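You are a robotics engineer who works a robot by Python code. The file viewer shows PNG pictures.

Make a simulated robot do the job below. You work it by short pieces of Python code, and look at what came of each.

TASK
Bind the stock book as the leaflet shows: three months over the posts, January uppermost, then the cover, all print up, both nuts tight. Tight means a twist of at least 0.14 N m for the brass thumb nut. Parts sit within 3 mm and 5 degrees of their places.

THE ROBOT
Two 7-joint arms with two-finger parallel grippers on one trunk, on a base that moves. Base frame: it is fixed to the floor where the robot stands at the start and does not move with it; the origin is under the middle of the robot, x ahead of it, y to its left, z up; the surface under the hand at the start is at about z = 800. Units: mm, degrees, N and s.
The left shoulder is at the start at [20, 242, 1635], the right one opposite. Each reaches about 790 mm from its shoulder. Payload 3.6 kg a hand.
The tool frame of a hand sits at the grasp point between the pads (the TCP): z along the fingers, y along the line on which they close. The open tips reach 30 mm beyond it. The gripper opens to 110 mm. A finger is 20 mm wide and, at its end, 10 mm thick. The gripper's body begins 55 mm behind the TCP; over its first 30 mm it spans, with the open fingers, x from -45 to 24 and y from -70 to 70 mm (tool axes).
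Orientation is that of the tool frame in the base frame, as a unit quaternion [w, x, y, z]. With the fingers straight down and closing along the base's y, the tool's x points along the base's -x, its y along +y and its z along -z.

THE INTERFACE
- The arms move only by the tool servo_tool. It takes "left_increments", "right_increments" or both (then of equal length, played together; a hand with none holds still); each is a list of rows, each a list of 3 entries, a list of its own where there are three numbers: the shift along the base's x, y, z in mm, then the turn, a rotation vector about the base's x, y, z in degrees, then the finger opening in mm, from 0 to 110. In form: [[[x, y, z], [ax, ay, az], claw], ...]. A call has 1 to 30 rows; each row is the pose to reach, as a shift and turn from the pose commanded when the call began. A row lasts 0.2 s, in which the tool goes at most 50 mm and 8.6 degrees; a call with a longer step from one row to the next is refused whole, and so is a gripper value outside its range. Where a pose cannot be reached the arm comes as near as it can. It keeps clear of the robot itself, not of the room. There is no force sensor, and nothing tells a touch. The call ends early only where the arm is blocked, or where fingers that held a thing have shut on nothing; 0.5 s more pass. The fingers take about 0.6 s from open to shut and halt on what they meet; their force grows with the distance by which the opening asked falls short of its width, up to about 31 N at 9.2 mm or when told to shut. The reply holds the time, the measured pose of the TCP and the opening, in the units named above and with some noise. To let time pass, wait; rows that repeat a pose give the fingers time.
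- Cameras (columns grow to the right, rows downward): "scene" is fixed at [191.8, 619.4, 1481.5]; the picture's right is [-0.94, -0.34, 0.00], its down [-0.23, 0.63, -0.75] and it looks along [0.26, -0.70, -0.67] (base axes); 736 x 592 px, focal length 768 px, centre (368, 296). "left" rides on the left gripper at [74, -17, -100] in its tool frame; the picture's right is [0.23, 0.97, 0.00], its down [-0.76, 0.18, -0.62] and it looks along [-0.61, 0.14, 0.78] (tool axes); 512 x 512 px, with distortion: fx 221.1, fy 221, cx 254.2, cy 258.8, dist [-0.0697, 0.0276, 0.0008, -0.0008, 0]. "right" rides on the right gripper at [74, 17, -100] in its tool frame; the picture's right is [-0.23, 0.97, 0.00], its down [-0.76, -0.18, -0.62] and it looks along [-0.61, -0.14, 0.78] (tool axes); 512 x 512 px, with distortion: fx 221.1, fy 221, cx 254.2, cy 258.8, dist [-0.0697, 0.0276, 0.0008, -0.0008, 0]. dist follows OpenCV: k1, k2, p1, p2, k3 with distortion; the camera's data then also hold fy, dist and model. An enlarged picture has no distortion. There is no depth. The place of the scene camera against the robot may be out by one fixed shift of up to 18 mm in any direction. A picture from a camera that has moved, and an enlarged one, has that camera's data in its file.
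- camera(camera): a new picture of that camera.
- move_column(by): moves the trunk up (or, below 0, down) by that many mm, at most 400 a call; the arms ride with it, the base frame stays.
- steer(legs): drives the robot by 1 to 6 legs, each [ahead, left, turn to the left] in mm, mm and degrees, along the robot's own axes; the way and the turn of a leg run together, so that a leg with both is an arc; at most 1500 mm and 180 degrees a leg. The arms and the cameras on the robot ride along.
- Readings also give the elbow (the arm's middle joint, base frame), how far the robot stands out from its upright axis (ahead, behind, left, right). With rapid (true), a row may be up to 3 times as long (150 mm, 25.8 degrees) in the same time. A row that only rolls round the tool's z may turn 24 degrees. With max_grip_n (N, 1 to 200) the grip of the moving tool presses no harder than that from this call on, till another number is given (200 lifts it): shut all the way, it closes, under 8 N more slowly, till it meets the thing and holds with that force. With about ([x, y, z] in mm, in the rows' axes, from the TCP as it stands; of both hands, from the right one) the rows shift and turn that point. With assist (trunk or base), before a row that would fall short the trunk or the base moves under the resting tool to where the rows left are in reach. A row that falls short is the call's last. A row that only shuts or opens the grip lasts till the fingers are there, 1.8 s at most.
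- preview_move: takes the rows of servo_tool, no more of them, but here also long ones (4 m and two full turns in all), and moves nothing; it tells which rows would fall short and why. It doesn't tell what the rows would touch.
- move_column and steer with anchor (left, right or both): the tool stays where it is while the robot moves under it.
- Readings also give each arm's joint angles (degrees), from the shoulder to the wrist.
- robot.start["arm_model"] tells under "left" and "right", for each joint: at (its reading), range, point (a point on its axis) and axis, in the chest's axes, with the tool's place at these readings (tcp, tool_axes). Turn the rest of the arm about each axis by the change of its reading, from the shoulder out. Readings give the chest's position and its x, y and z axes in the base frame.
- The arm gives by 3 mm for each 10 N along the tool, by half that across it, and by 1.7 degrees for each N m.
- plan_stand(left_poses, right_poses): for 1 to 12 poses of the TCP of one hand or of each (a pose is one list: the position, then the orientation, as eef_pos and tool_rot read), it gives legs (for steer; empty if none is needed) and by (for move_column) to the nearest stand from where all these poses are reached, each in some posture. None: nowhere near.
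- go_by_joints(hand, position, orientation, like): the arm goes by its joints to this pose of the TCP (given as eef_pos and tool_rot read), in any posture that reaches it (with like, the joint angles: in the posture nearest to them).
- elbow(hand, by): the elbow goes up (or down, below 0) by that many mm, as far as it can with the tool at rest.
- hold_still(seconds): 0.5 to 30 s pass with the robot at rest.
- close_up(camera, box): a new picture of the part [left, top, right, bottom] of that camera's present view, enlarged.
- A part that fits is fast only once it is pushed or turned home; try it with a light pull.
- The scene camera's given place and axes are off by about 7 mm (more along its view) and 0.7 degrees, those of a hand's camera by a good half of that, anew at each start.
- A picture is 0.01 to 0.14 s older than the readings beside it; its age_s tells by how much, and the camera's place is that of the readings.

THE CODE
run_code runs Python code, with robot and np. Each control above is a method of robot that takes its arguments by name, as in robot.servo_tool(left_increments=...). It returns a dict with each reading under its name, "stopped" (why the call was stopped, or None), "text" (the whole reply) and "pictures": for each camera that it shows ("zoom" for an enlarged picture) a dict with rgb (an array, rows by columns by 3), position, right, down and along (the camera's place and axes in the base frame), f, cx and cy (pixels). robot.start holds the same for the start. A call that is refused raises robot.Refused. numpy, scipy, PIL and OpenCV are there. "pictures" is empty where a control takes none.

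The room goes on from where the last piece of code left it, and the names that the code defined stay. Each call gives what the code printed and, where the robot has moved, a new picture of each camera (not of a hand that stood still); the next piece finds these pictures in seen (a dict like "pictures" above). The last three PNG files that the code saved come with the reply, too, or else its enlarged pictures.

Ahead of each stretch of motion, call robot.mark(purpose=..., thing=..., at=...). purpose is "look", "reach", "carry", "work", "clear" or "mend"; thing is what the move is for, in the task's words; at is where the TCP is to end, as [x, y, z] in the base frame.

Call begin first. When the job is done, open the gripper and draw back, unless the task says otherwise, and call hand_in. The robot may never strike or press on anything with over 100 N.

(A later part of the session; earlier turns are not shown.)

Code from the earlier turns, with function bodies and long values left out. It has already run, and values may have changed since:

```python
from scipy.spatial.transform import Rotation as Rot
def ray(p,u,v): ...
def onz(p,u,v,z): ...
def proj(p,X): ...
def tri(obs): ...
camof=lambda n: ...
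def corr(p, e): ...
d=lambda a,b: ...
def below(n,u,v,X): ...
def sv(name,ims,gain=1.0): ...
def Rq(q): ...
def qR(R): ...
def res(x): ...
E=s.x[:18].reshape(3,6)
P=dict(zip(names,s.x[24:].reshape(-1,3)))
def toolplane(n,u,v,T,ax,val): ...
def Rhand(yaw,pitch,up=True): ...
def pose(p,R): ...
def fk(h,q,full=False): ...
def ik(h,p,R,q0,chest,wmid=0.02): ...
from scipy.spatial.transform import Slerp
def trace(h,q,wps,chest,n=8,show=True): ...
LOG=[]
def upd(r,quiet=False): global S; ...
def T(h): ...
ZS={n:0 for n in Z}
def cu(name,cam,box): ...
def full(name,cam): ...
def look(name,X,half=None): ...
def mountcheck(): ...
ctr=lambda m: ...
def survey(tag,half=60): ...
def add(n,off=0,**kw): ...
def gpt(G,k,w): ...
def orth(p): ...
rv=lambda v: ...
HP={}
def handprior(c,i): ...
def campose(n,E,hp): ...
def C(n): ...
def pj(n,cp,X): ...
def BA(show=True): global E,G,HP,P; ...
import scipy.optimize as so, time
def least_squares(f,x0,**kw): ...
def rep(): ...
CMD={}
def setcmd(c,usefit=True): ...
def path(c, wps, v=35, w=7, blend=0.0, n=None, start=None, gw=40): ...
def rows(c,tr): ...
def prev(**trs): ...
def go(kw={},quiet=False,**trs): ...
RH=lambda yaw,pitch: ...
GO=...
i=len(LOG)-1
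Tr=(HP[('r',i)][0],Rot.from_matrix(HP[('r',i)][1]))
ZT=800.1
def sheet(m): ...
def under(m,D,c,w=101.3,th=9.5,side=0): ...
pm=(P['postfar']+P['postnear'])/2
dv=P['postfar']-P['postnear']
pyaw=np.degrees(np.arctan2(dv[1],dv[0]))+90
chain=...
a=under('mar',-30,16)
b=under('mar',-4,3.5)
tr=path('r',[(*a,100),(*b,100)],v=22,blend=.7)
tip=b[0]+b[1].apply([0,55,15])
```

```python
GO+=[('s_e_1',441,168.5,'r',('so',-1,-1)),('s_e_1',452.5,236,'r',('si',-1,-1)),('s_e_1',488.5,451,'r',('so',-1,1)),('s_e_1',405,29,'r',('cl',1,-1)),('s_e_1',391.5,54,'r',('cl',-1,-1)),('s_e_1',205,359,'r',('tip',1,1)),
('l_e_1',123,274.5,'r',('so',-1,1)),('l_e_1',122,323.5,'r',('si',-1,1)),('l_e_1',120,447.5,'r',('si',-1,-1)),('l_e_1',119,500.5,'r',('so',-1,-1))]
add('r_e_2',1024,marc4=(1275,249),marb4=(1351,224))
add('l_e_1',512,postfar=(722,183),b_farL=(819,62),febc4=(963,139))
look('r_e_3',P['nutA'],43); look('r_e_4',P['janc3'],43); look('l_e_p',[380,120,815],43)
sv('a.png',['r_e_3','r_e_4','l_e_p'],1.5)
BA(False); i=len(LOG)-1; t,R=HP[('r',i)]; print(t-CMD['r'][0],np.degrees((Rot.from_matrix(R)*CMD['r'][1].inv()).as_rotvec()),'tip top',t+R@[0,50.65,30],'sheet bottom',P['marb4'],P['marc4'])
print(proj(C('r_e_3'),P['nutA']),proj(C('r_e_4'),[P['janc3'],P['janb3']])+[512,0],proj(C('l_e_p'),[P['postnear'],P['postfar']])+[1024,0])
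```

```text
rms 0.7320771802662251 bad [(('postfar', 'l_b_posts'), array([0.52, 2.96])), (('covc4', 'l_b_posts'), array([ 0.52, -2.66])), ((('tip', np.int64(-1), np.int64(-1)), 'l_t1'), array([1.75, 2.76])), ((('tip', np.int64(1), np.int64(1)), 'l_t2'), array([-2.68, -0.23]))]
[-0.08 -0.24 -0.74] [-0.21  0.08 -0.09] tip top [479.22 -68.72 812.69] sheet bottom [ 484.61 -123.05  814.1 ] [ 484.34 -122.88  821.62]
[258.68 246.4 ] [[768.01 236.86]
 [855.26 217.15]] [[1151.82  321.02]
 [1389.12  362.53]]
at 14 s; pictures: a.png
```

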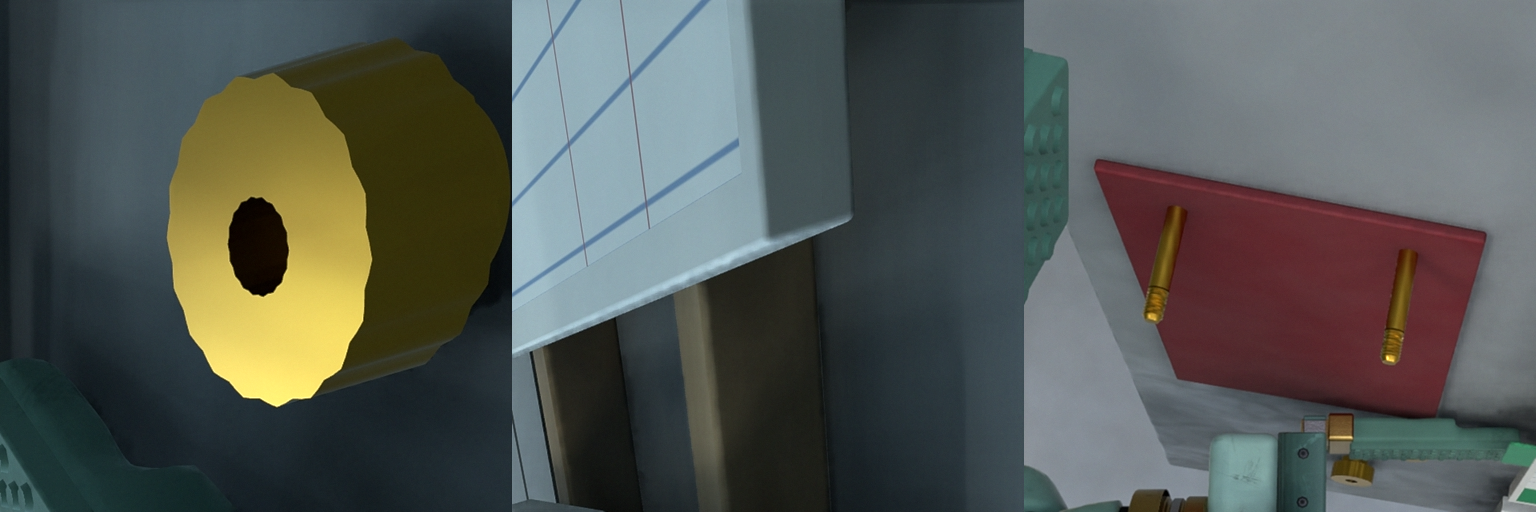

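```python
def closing(m,D,c,w0=101.3,thick=7.5,phi1=14.5,side=0,dz=0.7,n=8,up=157.):
    e,u,yaw=sheet(m); nn=np.array([-u[1],u[0],0]); p0,R0=under(m,D,c,w0,side=side); out=[]
    def posefor(phi,th,w):
        R=RH(yaw,th); a=np.radians(phi)
        edge=e+nn*side+u*up*(1-np.cos(a))+[0,0,814.1+dz+up*np.sin(a)]
        return edge-R.apply([0,w/2,30-D]),R
    p1,R1=posefor(phi1,phi1,thick)
    for k in range(1,n+1):
        s=k/n; w=w0+(thick-w0)*(1-(1-s)**1.25); b=np.clip((s-.25)/.75,0,1); b=b*b*(3-2*b)
        th=9.5+(phi1-9.5)*b; z=p0[2]+(p1[2]-p0[2])*b
        phi=so.brentq(lambda f:posefor(f,th,w)[0][2]-z,-5,30)
        out.append((*posefor(phi,th,w),w))
    out.append((p1,R1,0.))
    return out
b=under('mar',23,1.95)
tr=path('r',[(*under('mar',4,2.1),100),(*b,100)],n=5)+closing('mar',23,1.95)
for p,R,g in tr: print(p,round(g,1),end='; ')
robot.mark(purpose='reach',thing='March',at=tr[-1][0].tolist())
r=go(r=tr)
look('s_g_1',[540,-68,840],100); look('l_g_1',[490,-68,850],43); look('r_g_1',tr[-1][0]+[30,0,0],90)
sv('a.png',['r_g_1','l_g_1'],1.7); sv('b.png',['s_g_1'],1.5)
```

```text
[460.38 -68.67 867.98] 100.0; [467.06 -68.65 866.96] 100.0; [476.09 -68.47 866.89] 100.0; [482.87 -68.34 866.84] 100.0; [485.13 -68.29 866.82] 100.0; [483.83 -68.32 866.82] 86.9; [483.18 -68.33 866.82] 73.0; [482.97 -68.34 866.28] 59.6; [483.   -68.33 864.92] 46.9; [483.   -68.33 863.16] 35.0; [482.86 -68.34 861.39] 24.1; [482.64 -68.34 860.04] 14.5; [482.52 -68.34 859.49] 7.5; [482.52 -68.34 859.49] 0.0; t 18.9 stopped None
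  left [430.1, 376.0, 923.3] [0.214, 0.674, 0.674, -0.211] 109.9 [28.9, 52.0, -14.1, 110.3, 126.5, -112.7, -21.0] [169.6, 581.0, 994.7]
  right [481.4, -69.0, 858.4] [-0.437, 0.564, -0.553, 0.43] 7.2 [25.2, 40.8, -62.0, 119.6, -20.3, -76.0, 14.8] [162.0, -324.8, 931.9]
   r meas-cmd [-1.19 -0.66 -1.17] [-0.09 -0.14 -0.04] w 7.2
["right joints allow a turn about the tool's z of: [190.0, -260.0]"] None
at 19 s; pictures: scene, right, a.png, b.png
```

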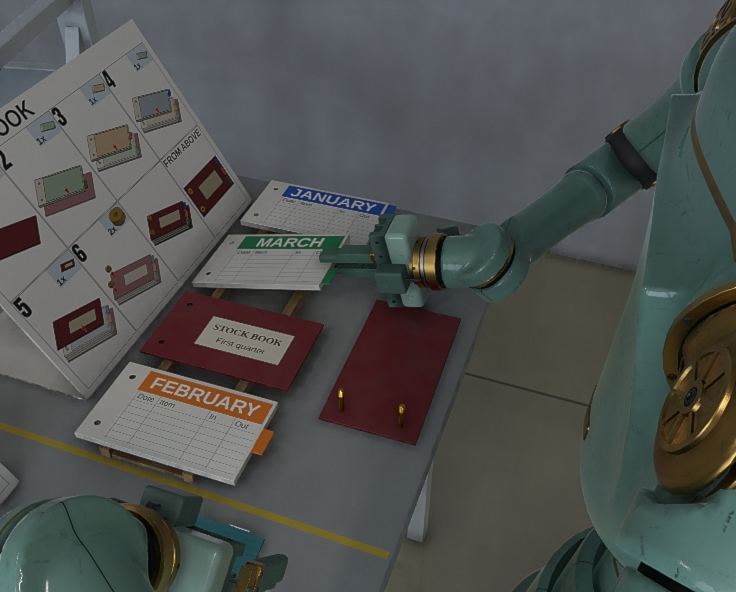

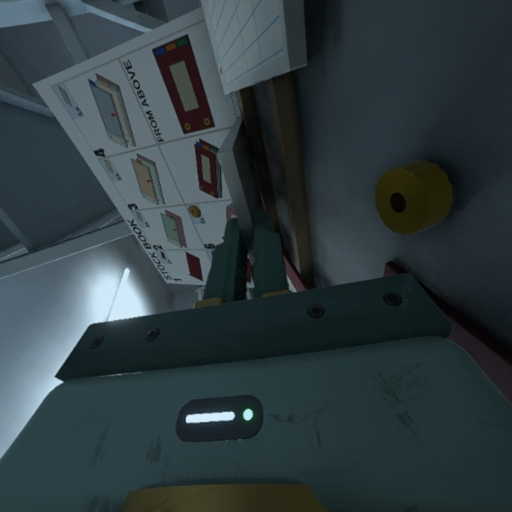

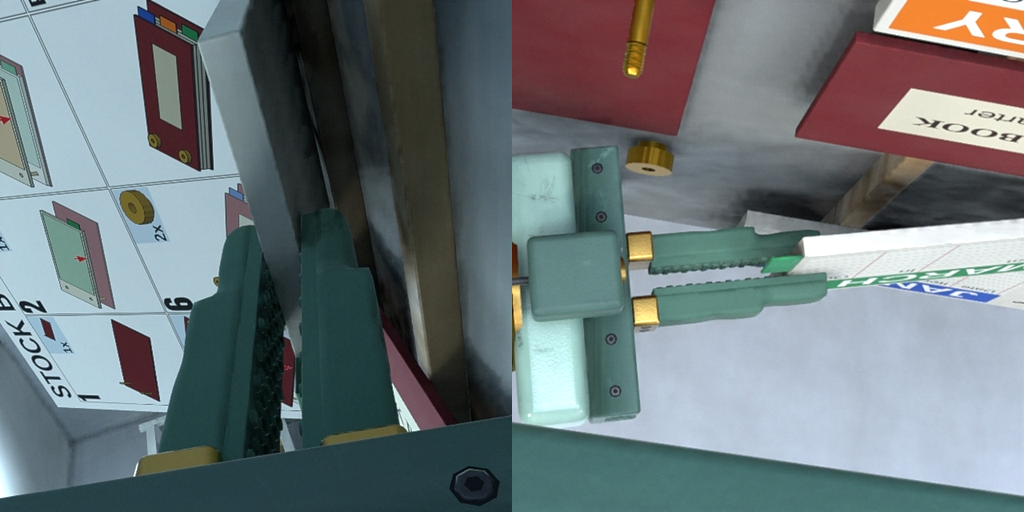

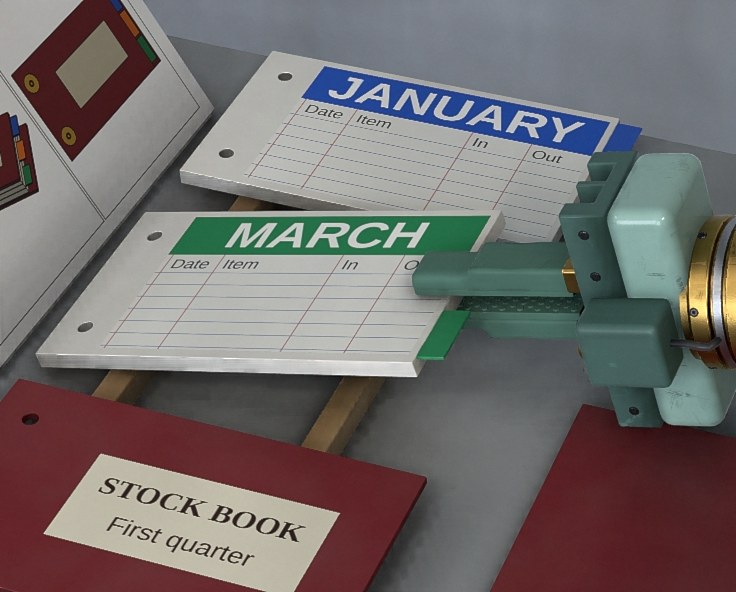

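```python
def local(m):
    e,u,yaw=sheet(m); o=(P[m+'h1']+P[m+'h2'])/2; R=Rot.from_euler('z',yaw,degrees=True)
    return {k:R.inv().apply(P[m+k]-o) for k in('h1','h2','c1','c2','c3','c4')}
for m in('mar','feb','jan','cov'): print(m,local(m))
def model(cov=False):
    a,b,w,t=(17.5,-174.9,56.7,3.4) if cov else (15.7,-173.6,54.7,7.5)
    M={'h1':[0,-34.93,0],'h2':[0,34.93,0],'c1':[a,-w,0],'c2':[a,w,0],'c3':[b,w,0],'c4':[b,-w,0]}
    for k in'1234': M['b'+k]=M['c'+k][:2]+[-t]
    for k in'12': M['hb'+k]=M['h'+k][:2]+[-t]
    return {k:np.array(v,float) for k,v in M.items()}
def fitpose(obs,M,p0,R0,sp=3,sr=2):
    cs={n:C(n) for n,*_ in obs}
    def f(x):
        R=Rot.from_rotvec(np.radians(x[3:]))*R0
        return np.concatenate([(proj(cs[n],p0+x[:3]+R.apply(M[k] if isinstance(k,str) else k))-[u,v])/.8 for n,k,u,v in obs]+[x[:3]/sp,x[3:]/sr])
    s=so.least_squares(f,np.zeros(6),method='lm'); sd=np.sqrt(np.diag(np.linalg.inv(s.jac.T@s.jac)))
    print('  res',s.fun[:-6]*.8,'sd',sd)
    return p0+s.x[:3],Rot.from_rotvec(np.radians(s.x[3:]))*R0
RS=lambda yaw,pitch:Rot.from_euler('ZY',[yaw,pitch],degrees=True)
tp,tR=CMD['r'][0]+[-.3,-.3,-.8],CMD['r'][1]
obs=[('s_g_1','h1',154.5,236),('s_g_1','h2',85,327),('s_g_1','c1',145,212),('s_g_1','c2',36,353),('s_g_1','c3',415,362),('s_g_1','c4',503,211),('l_g_1','c3',293,255),('l_g_1','b3',292,238),('r_g_1','c4',199,39),('r_g_1','b4',241,30)]
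sp_,sR=fitpose(obs,model(),tp+tR.apply([0,-3.75,181]),RS(1.15,14.5))
print(sp_,sR.as_euler('ZYX',degrees=True)); inh=(tR.inv().apply(sp_-tp),tR.inv()*sR); print(inh[0])
def hand_for(zmid,phi,thick=7.5,dxy=(0,0)):
    R=RS(pyaw,phi); top=np.r_[pm[:2]+dxy,zmid]+R.apply([0,0,thick/2]); Rh=R*inh[1].inv()
    return top-Rh.apply(inh[0]),Rh
hv=hand_for(849,6); print(hv[0])
tr=path('r',[(CMD['r'][0]+[-5,0,40],RH(4,9),0),(hv[0]+[25,0,25],RH(70,5),0),(hv[0]+[0,0,14],hv[1],0),(hv[0]+[.3,.3,.8],hv[1],0)],v=16,w=7,blend=.8)
print(len(tr)); t=prev(r=tr)
if 'every row' in t and abs(inh[0][2]-181)<8:
    robot.mark(purpose='carry',thing='March',at=hv[0].tolist())
    r=go(r=tr)
    look('s_h_1',pm+[0,0,0],55); look('l_h_1',pm+[0,0,-5],43); look('s_h_2',hv[0]+[0,0,0],60); look('r_h_1',pm,43)
    sv('a.png',['r_h_1','l_h_1'],1.6); sv('b.png',['s_h_1','s_h_2'],1.4)
```

```text
mar {'h1': array([  0.01, -34.91,  -0.01]), 'h2': array([-0.01, 34.91,  0.01]), 'c1': array([ 15.72, -54.82,  -0.07]), 'c2': array([15.55, 54.83,  0.07]), 'c3': array([-173.56,   54.57,    0.07]), 'c4': array([-173.75,  -54.56,    0.01])}
feb {'h1': array([ -0.01, -34.93,   0.01]), 'h2': array([ 0.01, 34.93, -0.01]), 'c1': array([ 15.52, -54.62,   0.  ]), 'c2': array([15.63, 54.66,  0.08]), 'c3': array([-173.74,   54.64,    0.02]), 'c4': array([-173.62,  -54.6 ,   -0.03])}
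jan {'h1': array([ -0.09, -34.9 ,  -0.  ]), 'h2': array([ 0.09, 34.9 ,  0.  ]), 'c1': array([ 15.86, -54.88,  -0.08]), 'c2': array([15.68, 54.49, -0.05]), 'c3': array([-173.46,   54.47,   -0.13]), 'c4': array([-173.25,  -54.86,   -0.02])}
cov {'h1': array([ -0.01, -34.94,  -0.  ]), 'h2': array([ 0.01, 34.94,  0.  ]), 'c1': array([ 17.58, -56.6 ,   0.02]), 'c2': array([17.4, 56.6,  0. ]), 'c3': array([-175.15,   56.64,   -0.02]), 'c4': array([-174.52,  -56.64,    0.06])}
  res [ 0.49  0.26 -0.09 -0.51  1.05  0.3  -1.2  -0.16 -4.2   0.83 -1.02  0.05 -1.84  0.58 -2.97 -1.08  0.24  0.5  -0.51 -1.04] sd [0.13 0.25 0.25 0.11 0.09 0.08]
[664.59 -64.72 816.08] [ 1.15 14.1   0.31]
[ -0.34  -4.42 187.27]
[383.69 -69.32 869.23]
18
every row is in reach
t 22.9 stopped None
  left [429.6, 375.2, 923.7] [0.213, 0.675, 0.674, -0.212] 109.9 [28.8, 51.9, -14.1, 110.1, 126.3, -112.7, -21.1] [169.6, 581.0, 994.7]
  right [382.6, -70.6, 868.5] [-0.665, 0.747, 0.013, -0.006] 7.2 [78.0, 60.1, -118.4, 98.7, -153.6, -59.7, 143.4] [237.6, -397.9, 1098.4]
   r meas-cmd [-1.52 -2.1  -1.26] [-0.22 -0.17  0.19] w 7.2
["right joints allow a turn about the tool's z of: [40.0, -320.0]"] None
at 23 s; pictures: scene, right, a.png, b.png
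```

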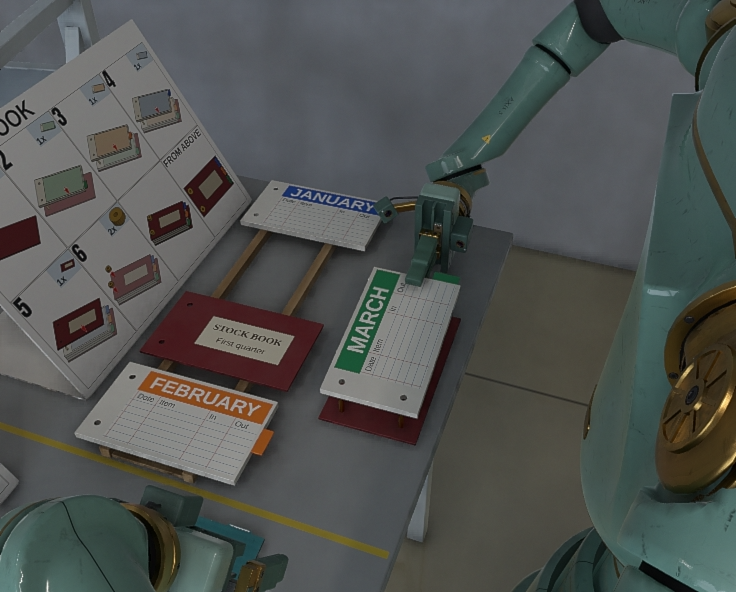

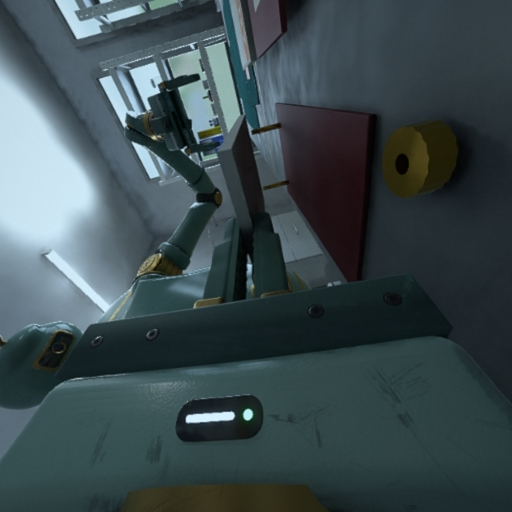

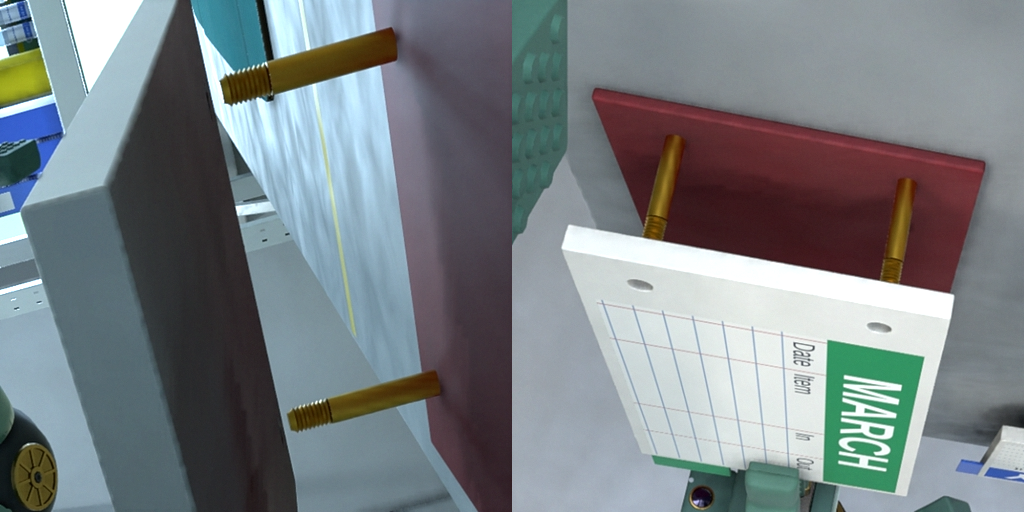

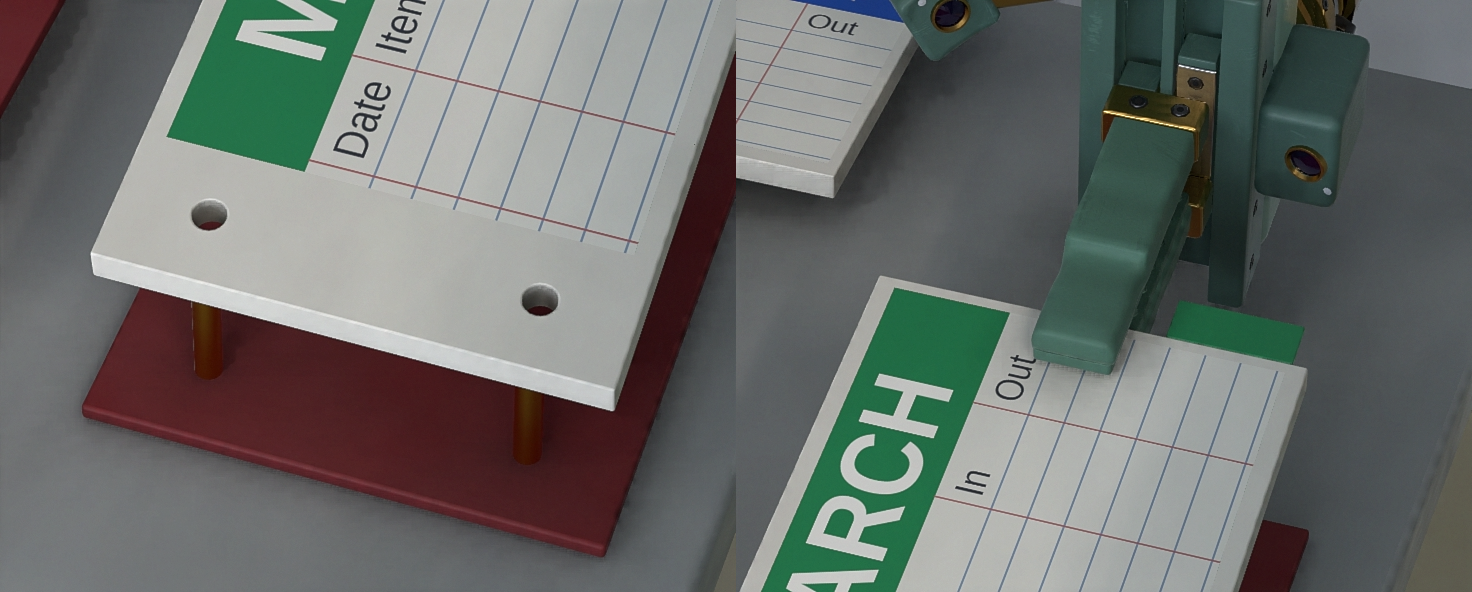

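```python
def fixcam(c,obs,prior=None,sp=.6,sr=.08):
    i=ZS[obs[0][0]]; t0,R0=(prior or handprior(c,i))[:2]
    def f(x):
        hp={(c,i):(t0+x[:3],rv(x[3:])@R0)}
        return np.concatenate([(pj(n,campose(n,E,hp),P[k] if isinstance(k,str) else k)-[u,v])/.8 for n,k,u,v in obs]+[x[:3]/sp,x[3:]/sr])
    s=so.least_squares(f,np.zeros(6),method='lm'); HP[(c,i)]=(t0+s.x[:3],rv(s.x[3:])@R0); print('  cam',c,s.x,'res',s.fun[:-6]*.8)
LH=HP[('l',4)]
fixcam('l',[('l_h_1','b_nearL',592-512,97),('l_h_1','b_farL',984-512,170)],LH,.3,.06)
fixcam('r',[('r_h_1','postfar',222,91),('r_h_1','postnear',289,420.5),('r_h_1','postfar0',393,45),('r_h_1','postnear0',437,383.5)])
print('scene check',proj(C('s_h_1'),[P['b_farL'],P['b_nearL']]))
obs=[('s_h_1','h1',209,214.5),('s_h_1','h2',540,299.5),('s_h_1','c1',91,253),('s_h_1','c2',614,390),('s_h_2','c4',879-736,276),('s_h_2','c3',1307-736,368),
('l_h_1','h2',640-512,285),('l_h_1','h1',879-512,327.5),('l_h_1','c2',561-512,249),('l_h_1','c1',952-512,319),('l_h_1','c4',906-512,496),('l_h_1','b2',568-512,225),('l_h_1','b1',954-512,295),('r_h_1','c4',21,208),('r_h_1','b4',107,188)]
sp_,sR=fitpose(obs,model(),pm+[0,0,12],RS(pyaw,6))
def errs(sp_,sR,cov=False):
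    M=model(cov); print('ypr',sR.as_euler('ZYX',degrees=True),'hole bottoms - post tops',sp_+sR.apply(M['hb1'])-P['postfar'],sp_+sR.apply(M['hb2'])-P['postnear'])
errs(sp_,sR); i=len(LOG)-1; print(HP[('r',i)][0]-CMD['r'][0])
```

```text
cam l [-0.07  0.03 -0.22  0.04 -0.02 -0.02] res [ 0.52 -0.63 -0.61  0.18]
  cam r [ 1.64 -0.82 -0.02 -0.   -0.07 -0.1 ] res [-0.94  1.5  -1.16  1.9   1.65 -2.19  0.22 -1.37]
scene check [[ 82.06 406.74]
 [603.45 548.6 ]]
  res [-0.14  0.21 -0.66  0.02 -0.65 -0.42 -0.7  -1.03  1.59 -0.09  0.46  0.55 -0.12  0.06 -0.27 -0.43  0.03 -0.17 -2.28 -1.04 -1.14 -0.77  0.24  0.27 -0.46 -0.36
  0.34  0.65 -0.77 -1.34] sd [0.06 0.13 0.11 0.04 0.08 0.03]
ypr [91.64  6.81 -0.38] hole bottoms - post tops [-0.53 -2.55  3.65] [-0.53 -2.9   3.09]
[ 0.12 -2.93 -1.28]
at 23 s; pictures: none, as the robot has not moved
```

```python
def setinh(sp_,sR):
    global inh
    inh=(CMD['r'][1].inv().apply(sp_-CMD['r'][0]),CMD['r'][1].inv()*sR)
setinh(sp_,sR)
w=[(*hand_for(846,6.8,dxy=(0,.2)),0),(*hand_for(845,6.8,dxy=(0,.2)),0),(*hand_for(843,6.8,dxy=(0,.2)),0),(*hand_for(840,6.8,dxy=(0,.1)),0),(*hand_for(836,7.1),0),(*hand_for(833,7.5),0)]
robot.mark(purpose='carry',thing='March',at=w[-1][0].tolist())
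r=go(r=w)
look('s_i_1',pm+[0,0,-8],55); look('l_i_1',pm+[0,0,-5],43); look('r_i_1',pm,43)
sv('a.png',['r_i_1','l_i_1'],1.6); sv('b.png',['s_i_1'],1.4)
```

```text
t 24.3 stopped None
  left [429.3, 375.3, 924.1] [0.214, 0.674, 0.674, -0.211] 109.9 [28.8, 51.9, -14.1, 110.1, 126.3, -112.7, -21.1] [170.8, 583.7, 998.2]
  right [383.1, -67.8, 858.0] [-0.661, 0.75, 0.009, -0.004] 7.2 [76.5, 58.8, -118.3, 97.5, -153.1, -58.7, 141.7] [241.8, -394.3, 1093.3]
   r meas-cmd [-0.82 -1.8  -0.38] [-0.1  -0.48 -0.02] w 7.2
["right joints allow a turn about the tool's z of: [40.0, -320.0]"] None
at 24 s; pictures: scene, right, a.png, b.png
```

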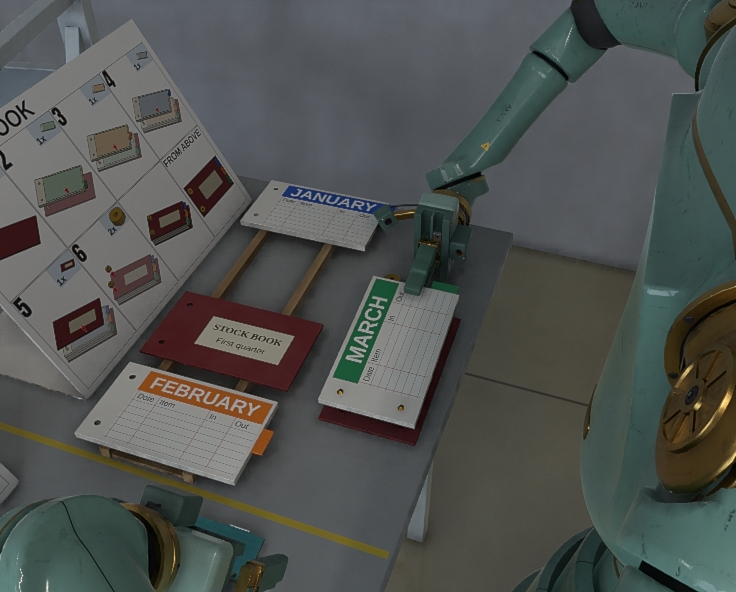

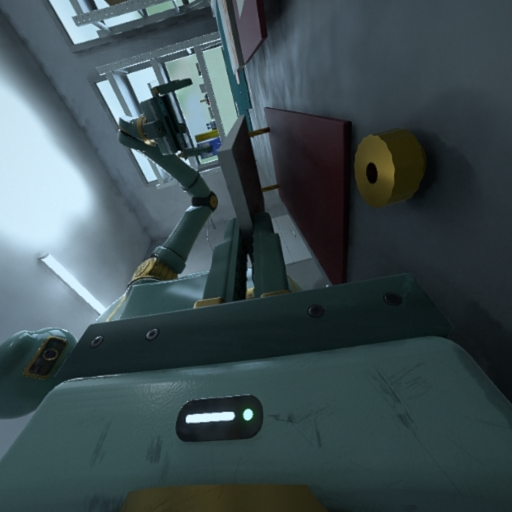

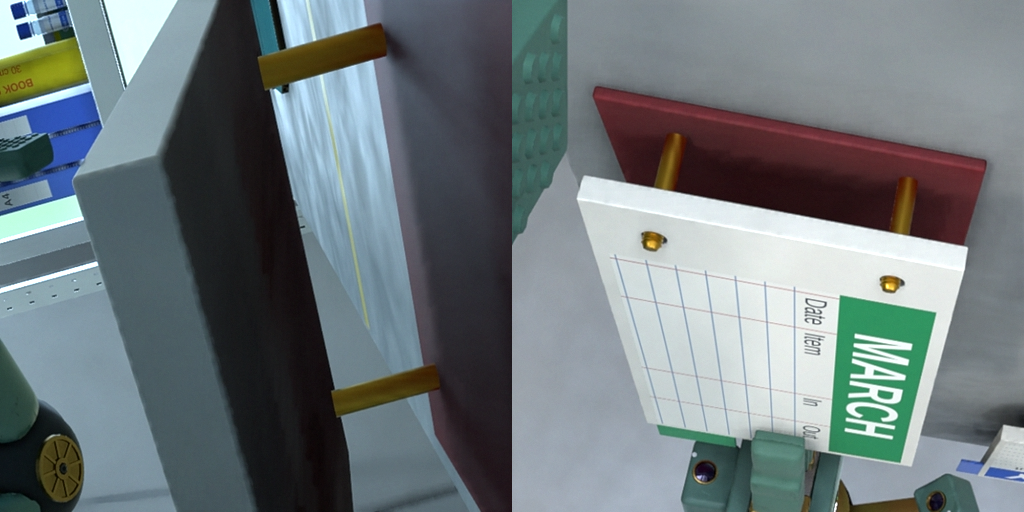

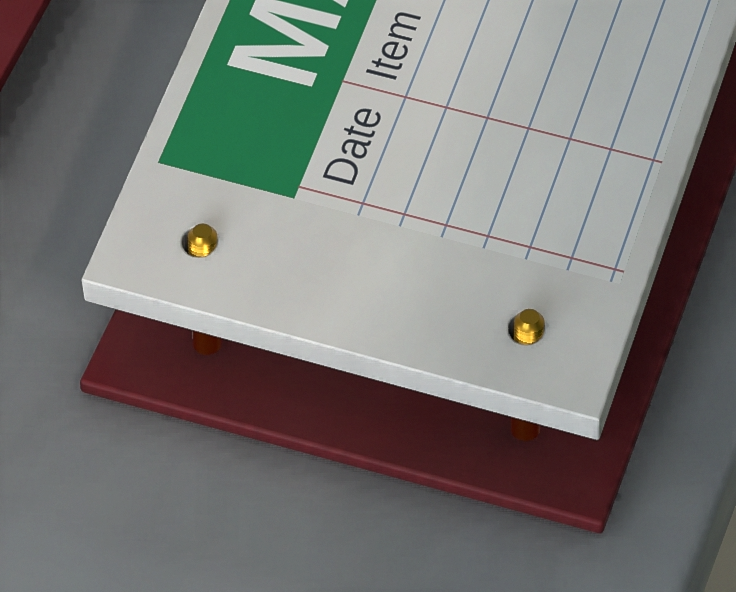

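```python
def release(p0,R0,off,ztop,D,thick=7.5,w1=62,th1=16,n=6):
    # p0,R0 commanded pose holding the sheet; off = actual - commanded
    z=R0.apply([0,0,1]); yaw=np.degrees(np.arctan2(z[1],z[0])); th0=-np.degrees(np.arcsin(z[2])); u=np.array([z[0],z[1],0])/np.hypot(z[0],z[1])
    e0=p0+R0.apply([0,thick/2,30-D]); R1=RH(yaw,th1)
    e1=e0-2*u; e1[2]=ztop+1.8-off[2]-R1.apply([0,10,D])[2]
    sl=Slerp([0,1],Rot.concatenate([R0,R1])); out=[]
    for s in [.11,.26,.46,.68,.88,1.0]:
        w=thick+(w1-thick)*s; b=np.clip((s-.2)/.8,0,1); R=sl(b)
        eA=p0+R0.apply([0,w/2,30-D]); eA1=p0+R0.apply([0,w1/2,30-D])
        out.append((eA+(e1-eA1)*b-R.apply([0,w/2,30-D]),R,w))
    pe=out[-1][0]
    for dd,dz in[(3,0),(9,0),(D,0),(D+7,1),(D+15,6),(D+20,12)]: out.append((pe-u*dd+[0,0,dz],R1,w1))
    return out
off=np.array([0,-2.5,-1.0])
w=[(*hand_for(829,8.3,dxy=(-.2,0)),0),(*hand_for(824,9.2,dxy=(-.3,0)),0),(*hand_for(821,9.8,dxy=(-.3,0)),0)]
rel=release(w[-1][0],w[-1][1],off,803.2,16.5)
def low(tr,off):
    for p,R,g in tr: g=max(g,7.2); print(p,round(g),'body',round((p+off+R.apply([0,55,-55]))[2],1),'tip',round((p+off+R.apply([0,g/2+10,30]))[2],1),'step',round((p+off+R.apply([0,g/2+15,.5]))[2],1))
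low(w+rel,off); t=prev(r=w+rel)
if 'every row' in t:
    robot.mark(purpose='carry',thing='March',at=w[-1][0].tolist()); go(r=w,quiet=True)
    robot.mark(purpose='clear',thing='March',at=rel[-1][0].tolist()); go(r=rel)
    look('s_j_1',pm+[0,0,-20],55); look('l_j_1',pm+[0,0,-20],43); look('r_j_1',pm+[0,0,-15],43); look('s_j_2',[383,-65,810],55)
    sv('a.png',['r_j_1','l_j_1'],1.5); sv('b.png',['s_j_1','s_j_2'],1.4)
```

```text
[383.56 -65.94 857.09] 7 body 809.2 tip 838.5 step 837.6
[383.45 -65.48 854.96] 7 body 808.0 tip 835.9 step 835.5
[383.44 -65.14 853.87] 7 body 807.6 tip 834.6 step 834.4
[383.44 -65.14 853.87] 13 body 807.6 tip 831.4 step 831.3
[383.44 -64.85 853.9 ] 22 body 808.2 tip 827.2 step 827.4
[383.41 -63.66 853.95] 33 body 810.1 tip 821.2 step 822.2
[383.38 -61.98 853.93] 45 body 812.1 tip 814.6 step 816.5
[383.34 -60.13 853.8 ] 55 body 813.9 tip 808.6 step 811.4
[383.31 -58.87 853.68] 62 body 815.0 tip 805.0 step 808.3
[383.37 -61.87 853.68] 62 body 815.0 tip 805.0 step 808.3
[383.49 -67.87 853.68] 62 body 815.0 tip 805.0 step 808.3
[383.64 -75.37 853.68] 62 body 815.0 tip 805.0 step 808.3
[383.78 -82.36 854.68] 62 body 816.0 tip 806.0 step 809.3
[383.95 -90.36 859.68] 62 body 821.0 tip 811.0 step 814.3
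[384.05 -95.36 865.68] 62 body 827.0 tip 817.0 step 820.3
every row is in reach
   r meas-cmd [-2.13 -0.96  0.26] [ 0.65 -0.32 -0.13] w 7.2
["right joints allow a turn about the tool's z of: [40.0, -320.0]"] None
t 28.2 stopped None
  left [429.3, 375.3, 924.1] [0.214, 0.674, 0.674, -0.211] 109.9 [28.9, 52.1, -14.1, 110.3, 126.5, -112.7, -20.9] [166.9, 581.4, 996.2]
  right [383.0, -96.0, 866.2] [-0.6, 0.8, 0.009, -0.004] 62.4 [90.5, 62.8, -130.0, 102.3, -158.9, -53.2, 145.3] [236.0, -407.9, 1127.8]
   r meas-cmd [-0.96 -0.9   0.23] [-0.12 -0.35 -0.07] w 62.4
["right joints allow a turn about the tool's z of: [30.0, -320.0]"] None
at 28 s; pictures: scene, right, a.png, b.png
```

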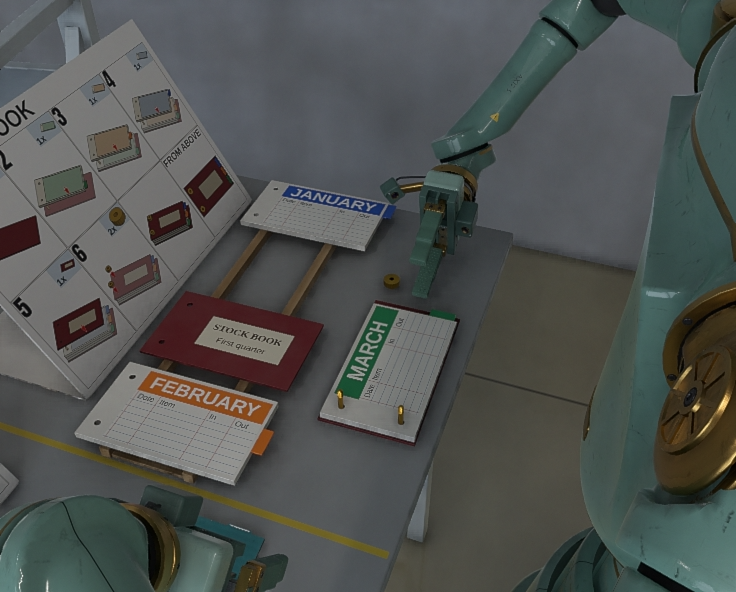

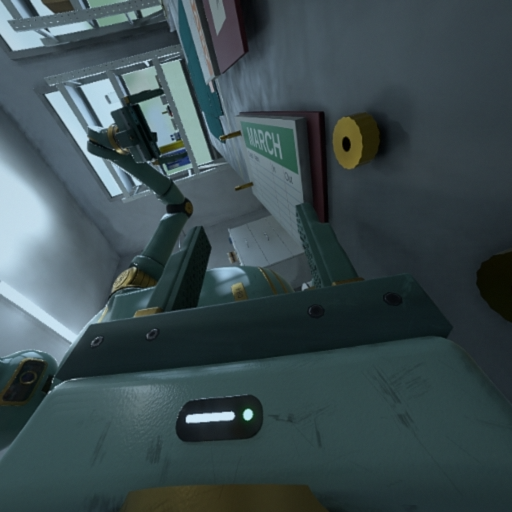

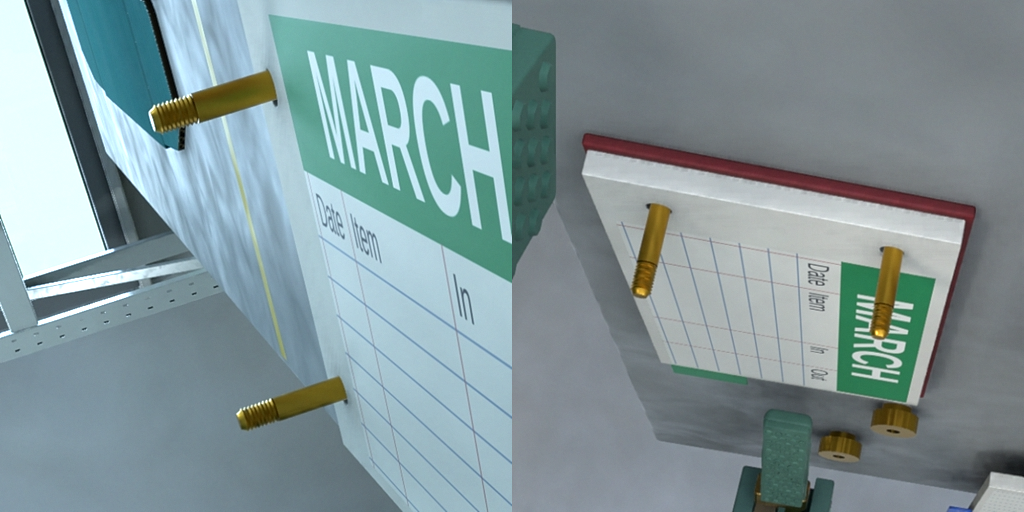

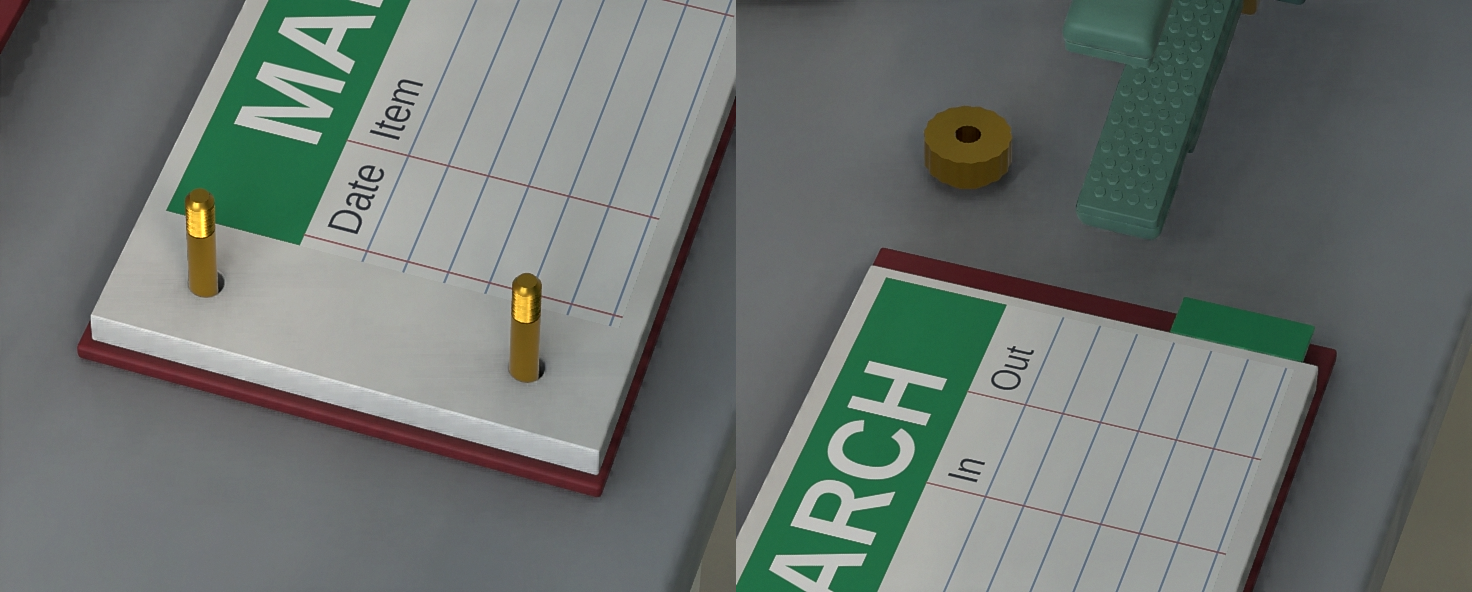

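```python
for k,n,uv,z in[('postfar','s_j_1',(199,194.5),839.6),('postnear','s_j_1',(526.5,279),839.6),('b_farR','s_j_2',(882-736,248),803.3),('b_nearR','s_j_2',(1337-736,350),803.3),('nutA','s_j_2',(968-736,134),811.9)]:
    print(k,onz(C(n),*uv,z)-P[k])
a,b=fitpose([('s_j_1','c1',90,315),('s_j_1','c2',600,452),('s_j_2','c4',871-736,266),('s_j_2','c3',1318-736,365)],model(),np.r_[pm[:2],810.7],RS(pyaw,0),np.array([3,3,.1]),np.array([.05,.05,2]))
print(a-pm,b.as_euler('ZYX',degrees=True))
def lowest(tr,w0=None):
    for p,R,g in tr:
        pts=p+R.apply([[0,g/2+10,30],[0,55,-55],[80,35,-108],[0,50,-190]]); print(np.round(p),np.round(pts).astype(int).tolist())
SIDE=10
a=under('feb',-40,30,side=SIDE); b=under('feb',-4,3.5,side=SIDE)
tr=path('r',[(np.array([390,-80,925.]),RH(80,15),75),(np.array([425,110,935.]),RH(25,13),100),(a[0]+[-5,0,30],RH(3,11),100),(*a,100),(*b,100)],v=30,w=7,blend=.9)
print(len(tr)); lowest(tr); prev(r=tr)
```

```text
postfar [0.74 1.21 0.06]
postnear [ 0.78  1.11 -0.04]
b_farR [ 0.67  1.53 -0.04]
b_nearR [0.58 1.27 0.01]
nutA [-0.07  0.01 -0.03]
  res [ 1.61  0.7  -1.16 -0.8   0.28 -0.71 -0.73  1.15] sd [0.11 0.14 0.1  0.04 0.05 0.05]
[  0.2    0.15 -28.87] [91.49  0.02  0.  ]
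18
[385. -93. 873.] [[385, -76, 824], [385, -161, 835], [464, -207, 869], [384, -290, 877]]
[387. -87. 893.] [[388, -70, 842], [382, -155, 854], [458, -206, 888], [372, -283, 895]]
[390. -75. 914.] [[393, -59, 861], [379, -142, 875], [449, -201, 908], [356, -269, 915]]
[394. -57. 924.] [[399, -41, 869], [375, -122, 885], [439, -188, 918], [339, -246, 924]]
[398. -35. 927.] [[405, -20, 871], [372, -96, 888], [427, -170, 921], [321, -215, 927]]
[403. -11. 929.] [[411, 3, 871], [369, -69, 889], [415, -149, 922], [305, -181, 927]]
[407.  13. 930.] [[417, 26, 871], [367, -41, 890], [403, -126, 922], [289, -144, 927]]
[411.  37. 931.] [[423, 48, 870], [366, -12, 891], [391, -101, 923], [276, -105, 928]]
[416.  60. 932.] [[428, 70, 870], [365, 18, 892], [379, -73, 924], [264, -64, 928]]
[420.  84. 933.] [[433, 93, 870], [364, 49, 892], [367, -44, 924], [254, -21, 928]]
[422. 109. 934.] [[436, 116, 869], [363, 81, 892], [355, -12, 924], [245, 24, 927]]
[421. 137. 932.] [[436, 142, 867], [359, 115, 890], [340, 24, 921], [235, 72, 924]]
[417. 165. 929.] [[434, 168, 864], [354, 150, 886], [325, 62, 917], [226, 122, 919]]
[415. 189. 922.] [[433, 191, 857], [351, 181, 878], [313, 96, 908], [221, 165, 909]]
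[419. 203. 907.] [[438, 204, 842], [355, 199, 863], [311, 117, 892], [223, 192, 892]]
[432. 207. 887.] [[451, 208, 823], [369, 205, 842], [322, 124, 871], [236, 202, 870]]
[447. 208. 873.] [[467, 208, 809], [384, 207, 828], [337, 125, 856], [251, 204, 855]]
[452. 208. 868.] [[472, 209, 804], [389, 207, 823], [342, 126, 852], [257, 204, 850]]
right hand would fall short: row 9, 10, 11, 12, 13, 14, 15, 16, 17, 18 (row 9: joint 5 at its end (1 is at the shoulder); short by 8.0 mm and 2.0 degrees; another posture of the arm reaches the last pose; with assist the robot looks for a place from which the rows are in reach)
at 28 s; pictures: scene
```

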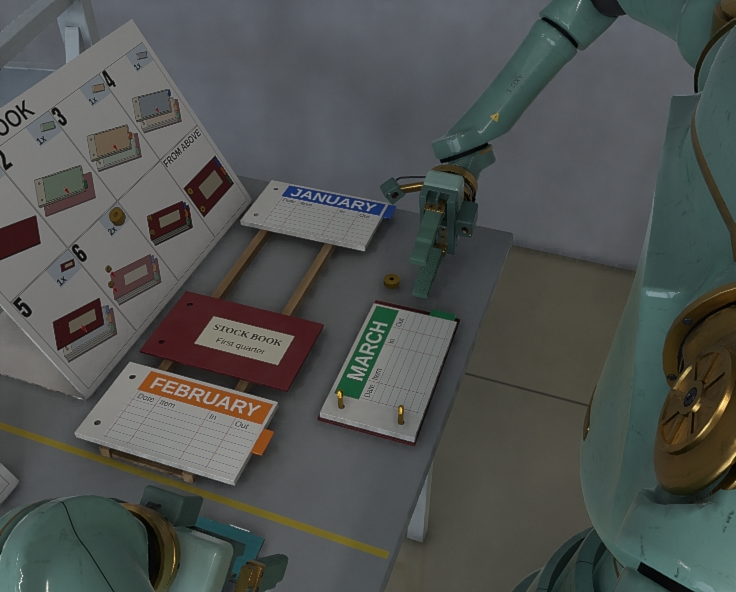

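```python
def setposts(pf,pn):
    global pm,pyaw
    P['postfar']=np.r_[pf[:2],839.6];P['postnear']=np.r_[pn[:2],839.6]
    pm=(P['postfar']+P['postnear'])/2; dv=P['postfar']-P['postnear']; pyaw=np.degrees(np.arctan2(dv[1],dv[0]))+90; print(pm,pyaw,np.linalg.norm(dv))
P0={k:v.copy() for k,v in P.items()}
setposts(onz(C('s_j_1'),199,194.5,839.6),onz(C('s_j_1'),526.5,279,839.6))
SIDE=6
a=under('feb',-26,8,side=SIDE); b=under('feb',-4,2.8,side=SIDE)
tr=path('r',[(np.array([395,-85,905.]),RH(80,10),70),(np.array([455,-20,925.]),RH(25,9),100),(np.array([445,165,930.]),RH(8,9),100),(a[0]+[3,0,35],a[1],100),(*a,100),(*b,100)],v=32,w=7.5,blend=.8)
print(len(tr)); lowest(tr); prev(r=tr)
```

```text
[379.63 117.84 839.6 ] 91.48123211124924 69.82361968698984
21
[386. -94. 871.] [[386, -76, 823], [385, -161, 832], [465, -208, 866], [384, -290, 873]]
[390. -89. 886.] [[392, -70, 837], [385, -155, 845], [460, -209, 876], [373, -285, 880]]
[397. -83. 901.] [[402, -62, 851], [384, -145, 857], [452, -209, 887], [357, -274, 887]]
[405. -75. 908.] [[411, -54, 856], [384, -135, 863], [444, -207, 892], [342, -260, 891]]
[412. -66. 911.] [[422, -47, 857], [385, -123, 866], [435, -202, 895], [327, -242, 894]]
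[420. -58. 913.] [[432, -40, 858], [386, -111, 868], [426, -196, 897], [314, -222, 896]]
[428. -49. 916.] [[441, -34, 859], [387, -98, 871], [417, -187, 899], [302, -199, 898]]
[436. -41. 919.] [[451, -27, 859], [389, -84, 873], [408, -176, 902], [292, -174, 900]]
[443. -32. 921.] [[460, -20, 860], [392, -69, 876], [399, -163, 904], [284, -146, 902]]
[450. -21. 923.] [[468, -11, 861], [395, -52, 878], [391, -145, 906], [279, -116, 904]]
[453.  -2. 925.] [[471, 7, 861], [395, -27, 879], [383, -120, 908], [275, -82, 906]]
[452.  26. 926.] [[471, 33, 862], [394, 4, 880], [376, -89, 909], [270, -44, 907]]
[451.  56. 927.] [[470, 62, 863], [391, 37, 881], [369, -55, 909], [265, -4, 907]]
[449.  86. 928.] [[469, 92, 864], [389, 70, 882], [362, -20, 910], [261, 35, 908]]
[448. 117. 929.] [[467, 121, 865], [386, 103, 883], [355, 14, 911], [257, 75, 909]]
[445. 147. 928.] [[465, 150, 864], [383, 136, 882], [348, 49, 910], [252, 114, 908]]
[441. 174. 921.] [[461, 176, 857], [378, 167, 875], [338, 82, 903], [247, 153, 902]]
[436. 194. 905.] [[456, 195, 841], [373, 190, 860], [328, 108, 888], [241, 184, 887]]
[439. 202. 885.] [[458, 203, 821], [375, 201, 840], [328, 119, 868], [243, 197, 867]]
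[448. 204. 872.] [[468, 204, 807], [385, 202, 826], [338, 121, 855], [253, 200, 854]]
[453. 204. 868.] [[472, 205, 804], [389, 203, 823], [342, 122, 851], [257, 200, 850]]
every row is in reach
at 28 s; pictures: scene
```

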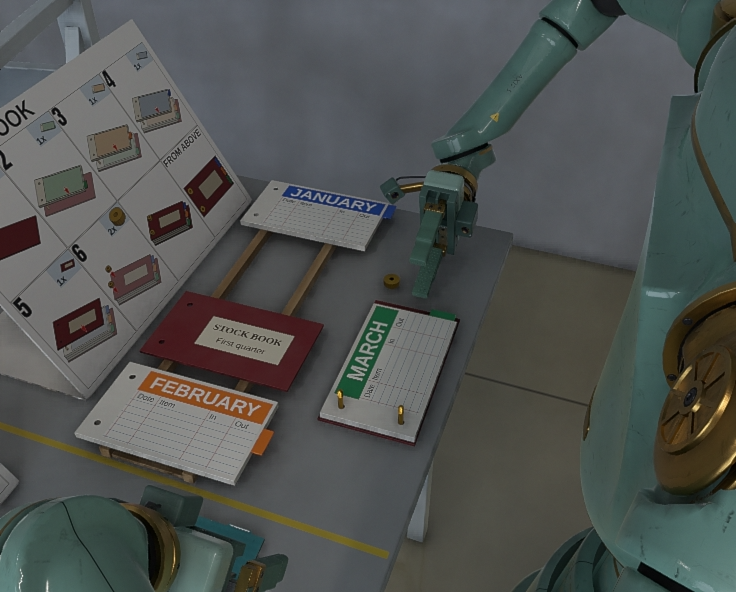

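```python
def approach(m,side=0): return [(*under(m,D,c,side=side),100) for D,c in[(-27,8),(-20,4.5),(-11,3.5),(-4,3.5)]]
a=under('feb',-30,14,side=SIDE)
tr=path('r',[(np.array([395,-85,905.]),RH(80,10),70),(np.array([455,-20,925.]),RH(25,9),100),(np.array([440,165,930.]),RH(8,9),100),(a[0]+[0,0,28],a[1],100),(*a,100)],v=32,w=7.5,blend=.8)+approach('feb',SIDE)
lowest(tr[-8:]); t=prev(r=tr)
if 'every row' in t:
    robot.mark(purpose='reach',thing='February',at=tr[-1][0].tolist()); go(r=tr)
    tip=CMD['r'][0]+CMD['r'][1].apply([0,55,15])
    look('l_k_1',tip+[-20,0,15],60); look('s_k_1',tip+[-35,0,45],75); look('r_k_2',P['febc4'],43)
    sv('a.png',['l_k_1','r_k_2'],1.6); sv('b.png',['s_k_1'],1.5)
```

```text
[435. 175. 920.] [[455, 177, 856], [373, 168, 875], [332, 83, 903], [241, 154, 901]]
[430. 194. 903.] [[450, 195, 839], [367, 191, 858], [322, 109, 886], [234, 184, 885]]
[427. 202. 885.] [[447, 202, 821], [364, 200, 840], [317, 119, 869], [232, 197, 867]]
[427. 204. 879.] [[446, 204, 815], [363, 202, 834], [316, 121, 862], [231, 199, 861]]
[430. 204. 873.] [[449, 204, 809], [366, 202, 828], [319, 121, 856], [234, 199, 855]]
[437. 204. 869.] [[456, 204, 805], [373, 202, 824], [326, 121, 853], [241, 200, 851]]
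[446. 204. 868.] [[465, 204, 804], [382, 203, 823], [335, 122, 852], [250, 200, 850]]
[453. 204. 868.] [[472, 205, 804], [389, 203, 823], [342, 122, 852], [257, 200, 850]]
every row is in reach
t 33.4 stopped None
  left [429.4, 375.5, 924.0] [0.214, 0.674, 0.674, -0.211] 109.9 [28.9, 52.1, -14.1, 110.3, 126.5, -112.7, -21.0] [166.9, 581.4, 996.2]
  right [453.1, 205.8, 866.9] [-0.46, 0.548, -0.531, 0.454] 100.7 [33.7, -5.3, -79.5, 86.9, -26.3, -97.7, 21.4] [208.3, -85.8, 897.0]
   r meas-cmd [-0.12  1.21 -1.37] [-0.52 -0.07  0.1 ] w 100.7
["right joints allow a turn about the tool's z of: [60.0, -260.0]"] None
at 33 s; pictures: scene, right, a.png, b.png
```

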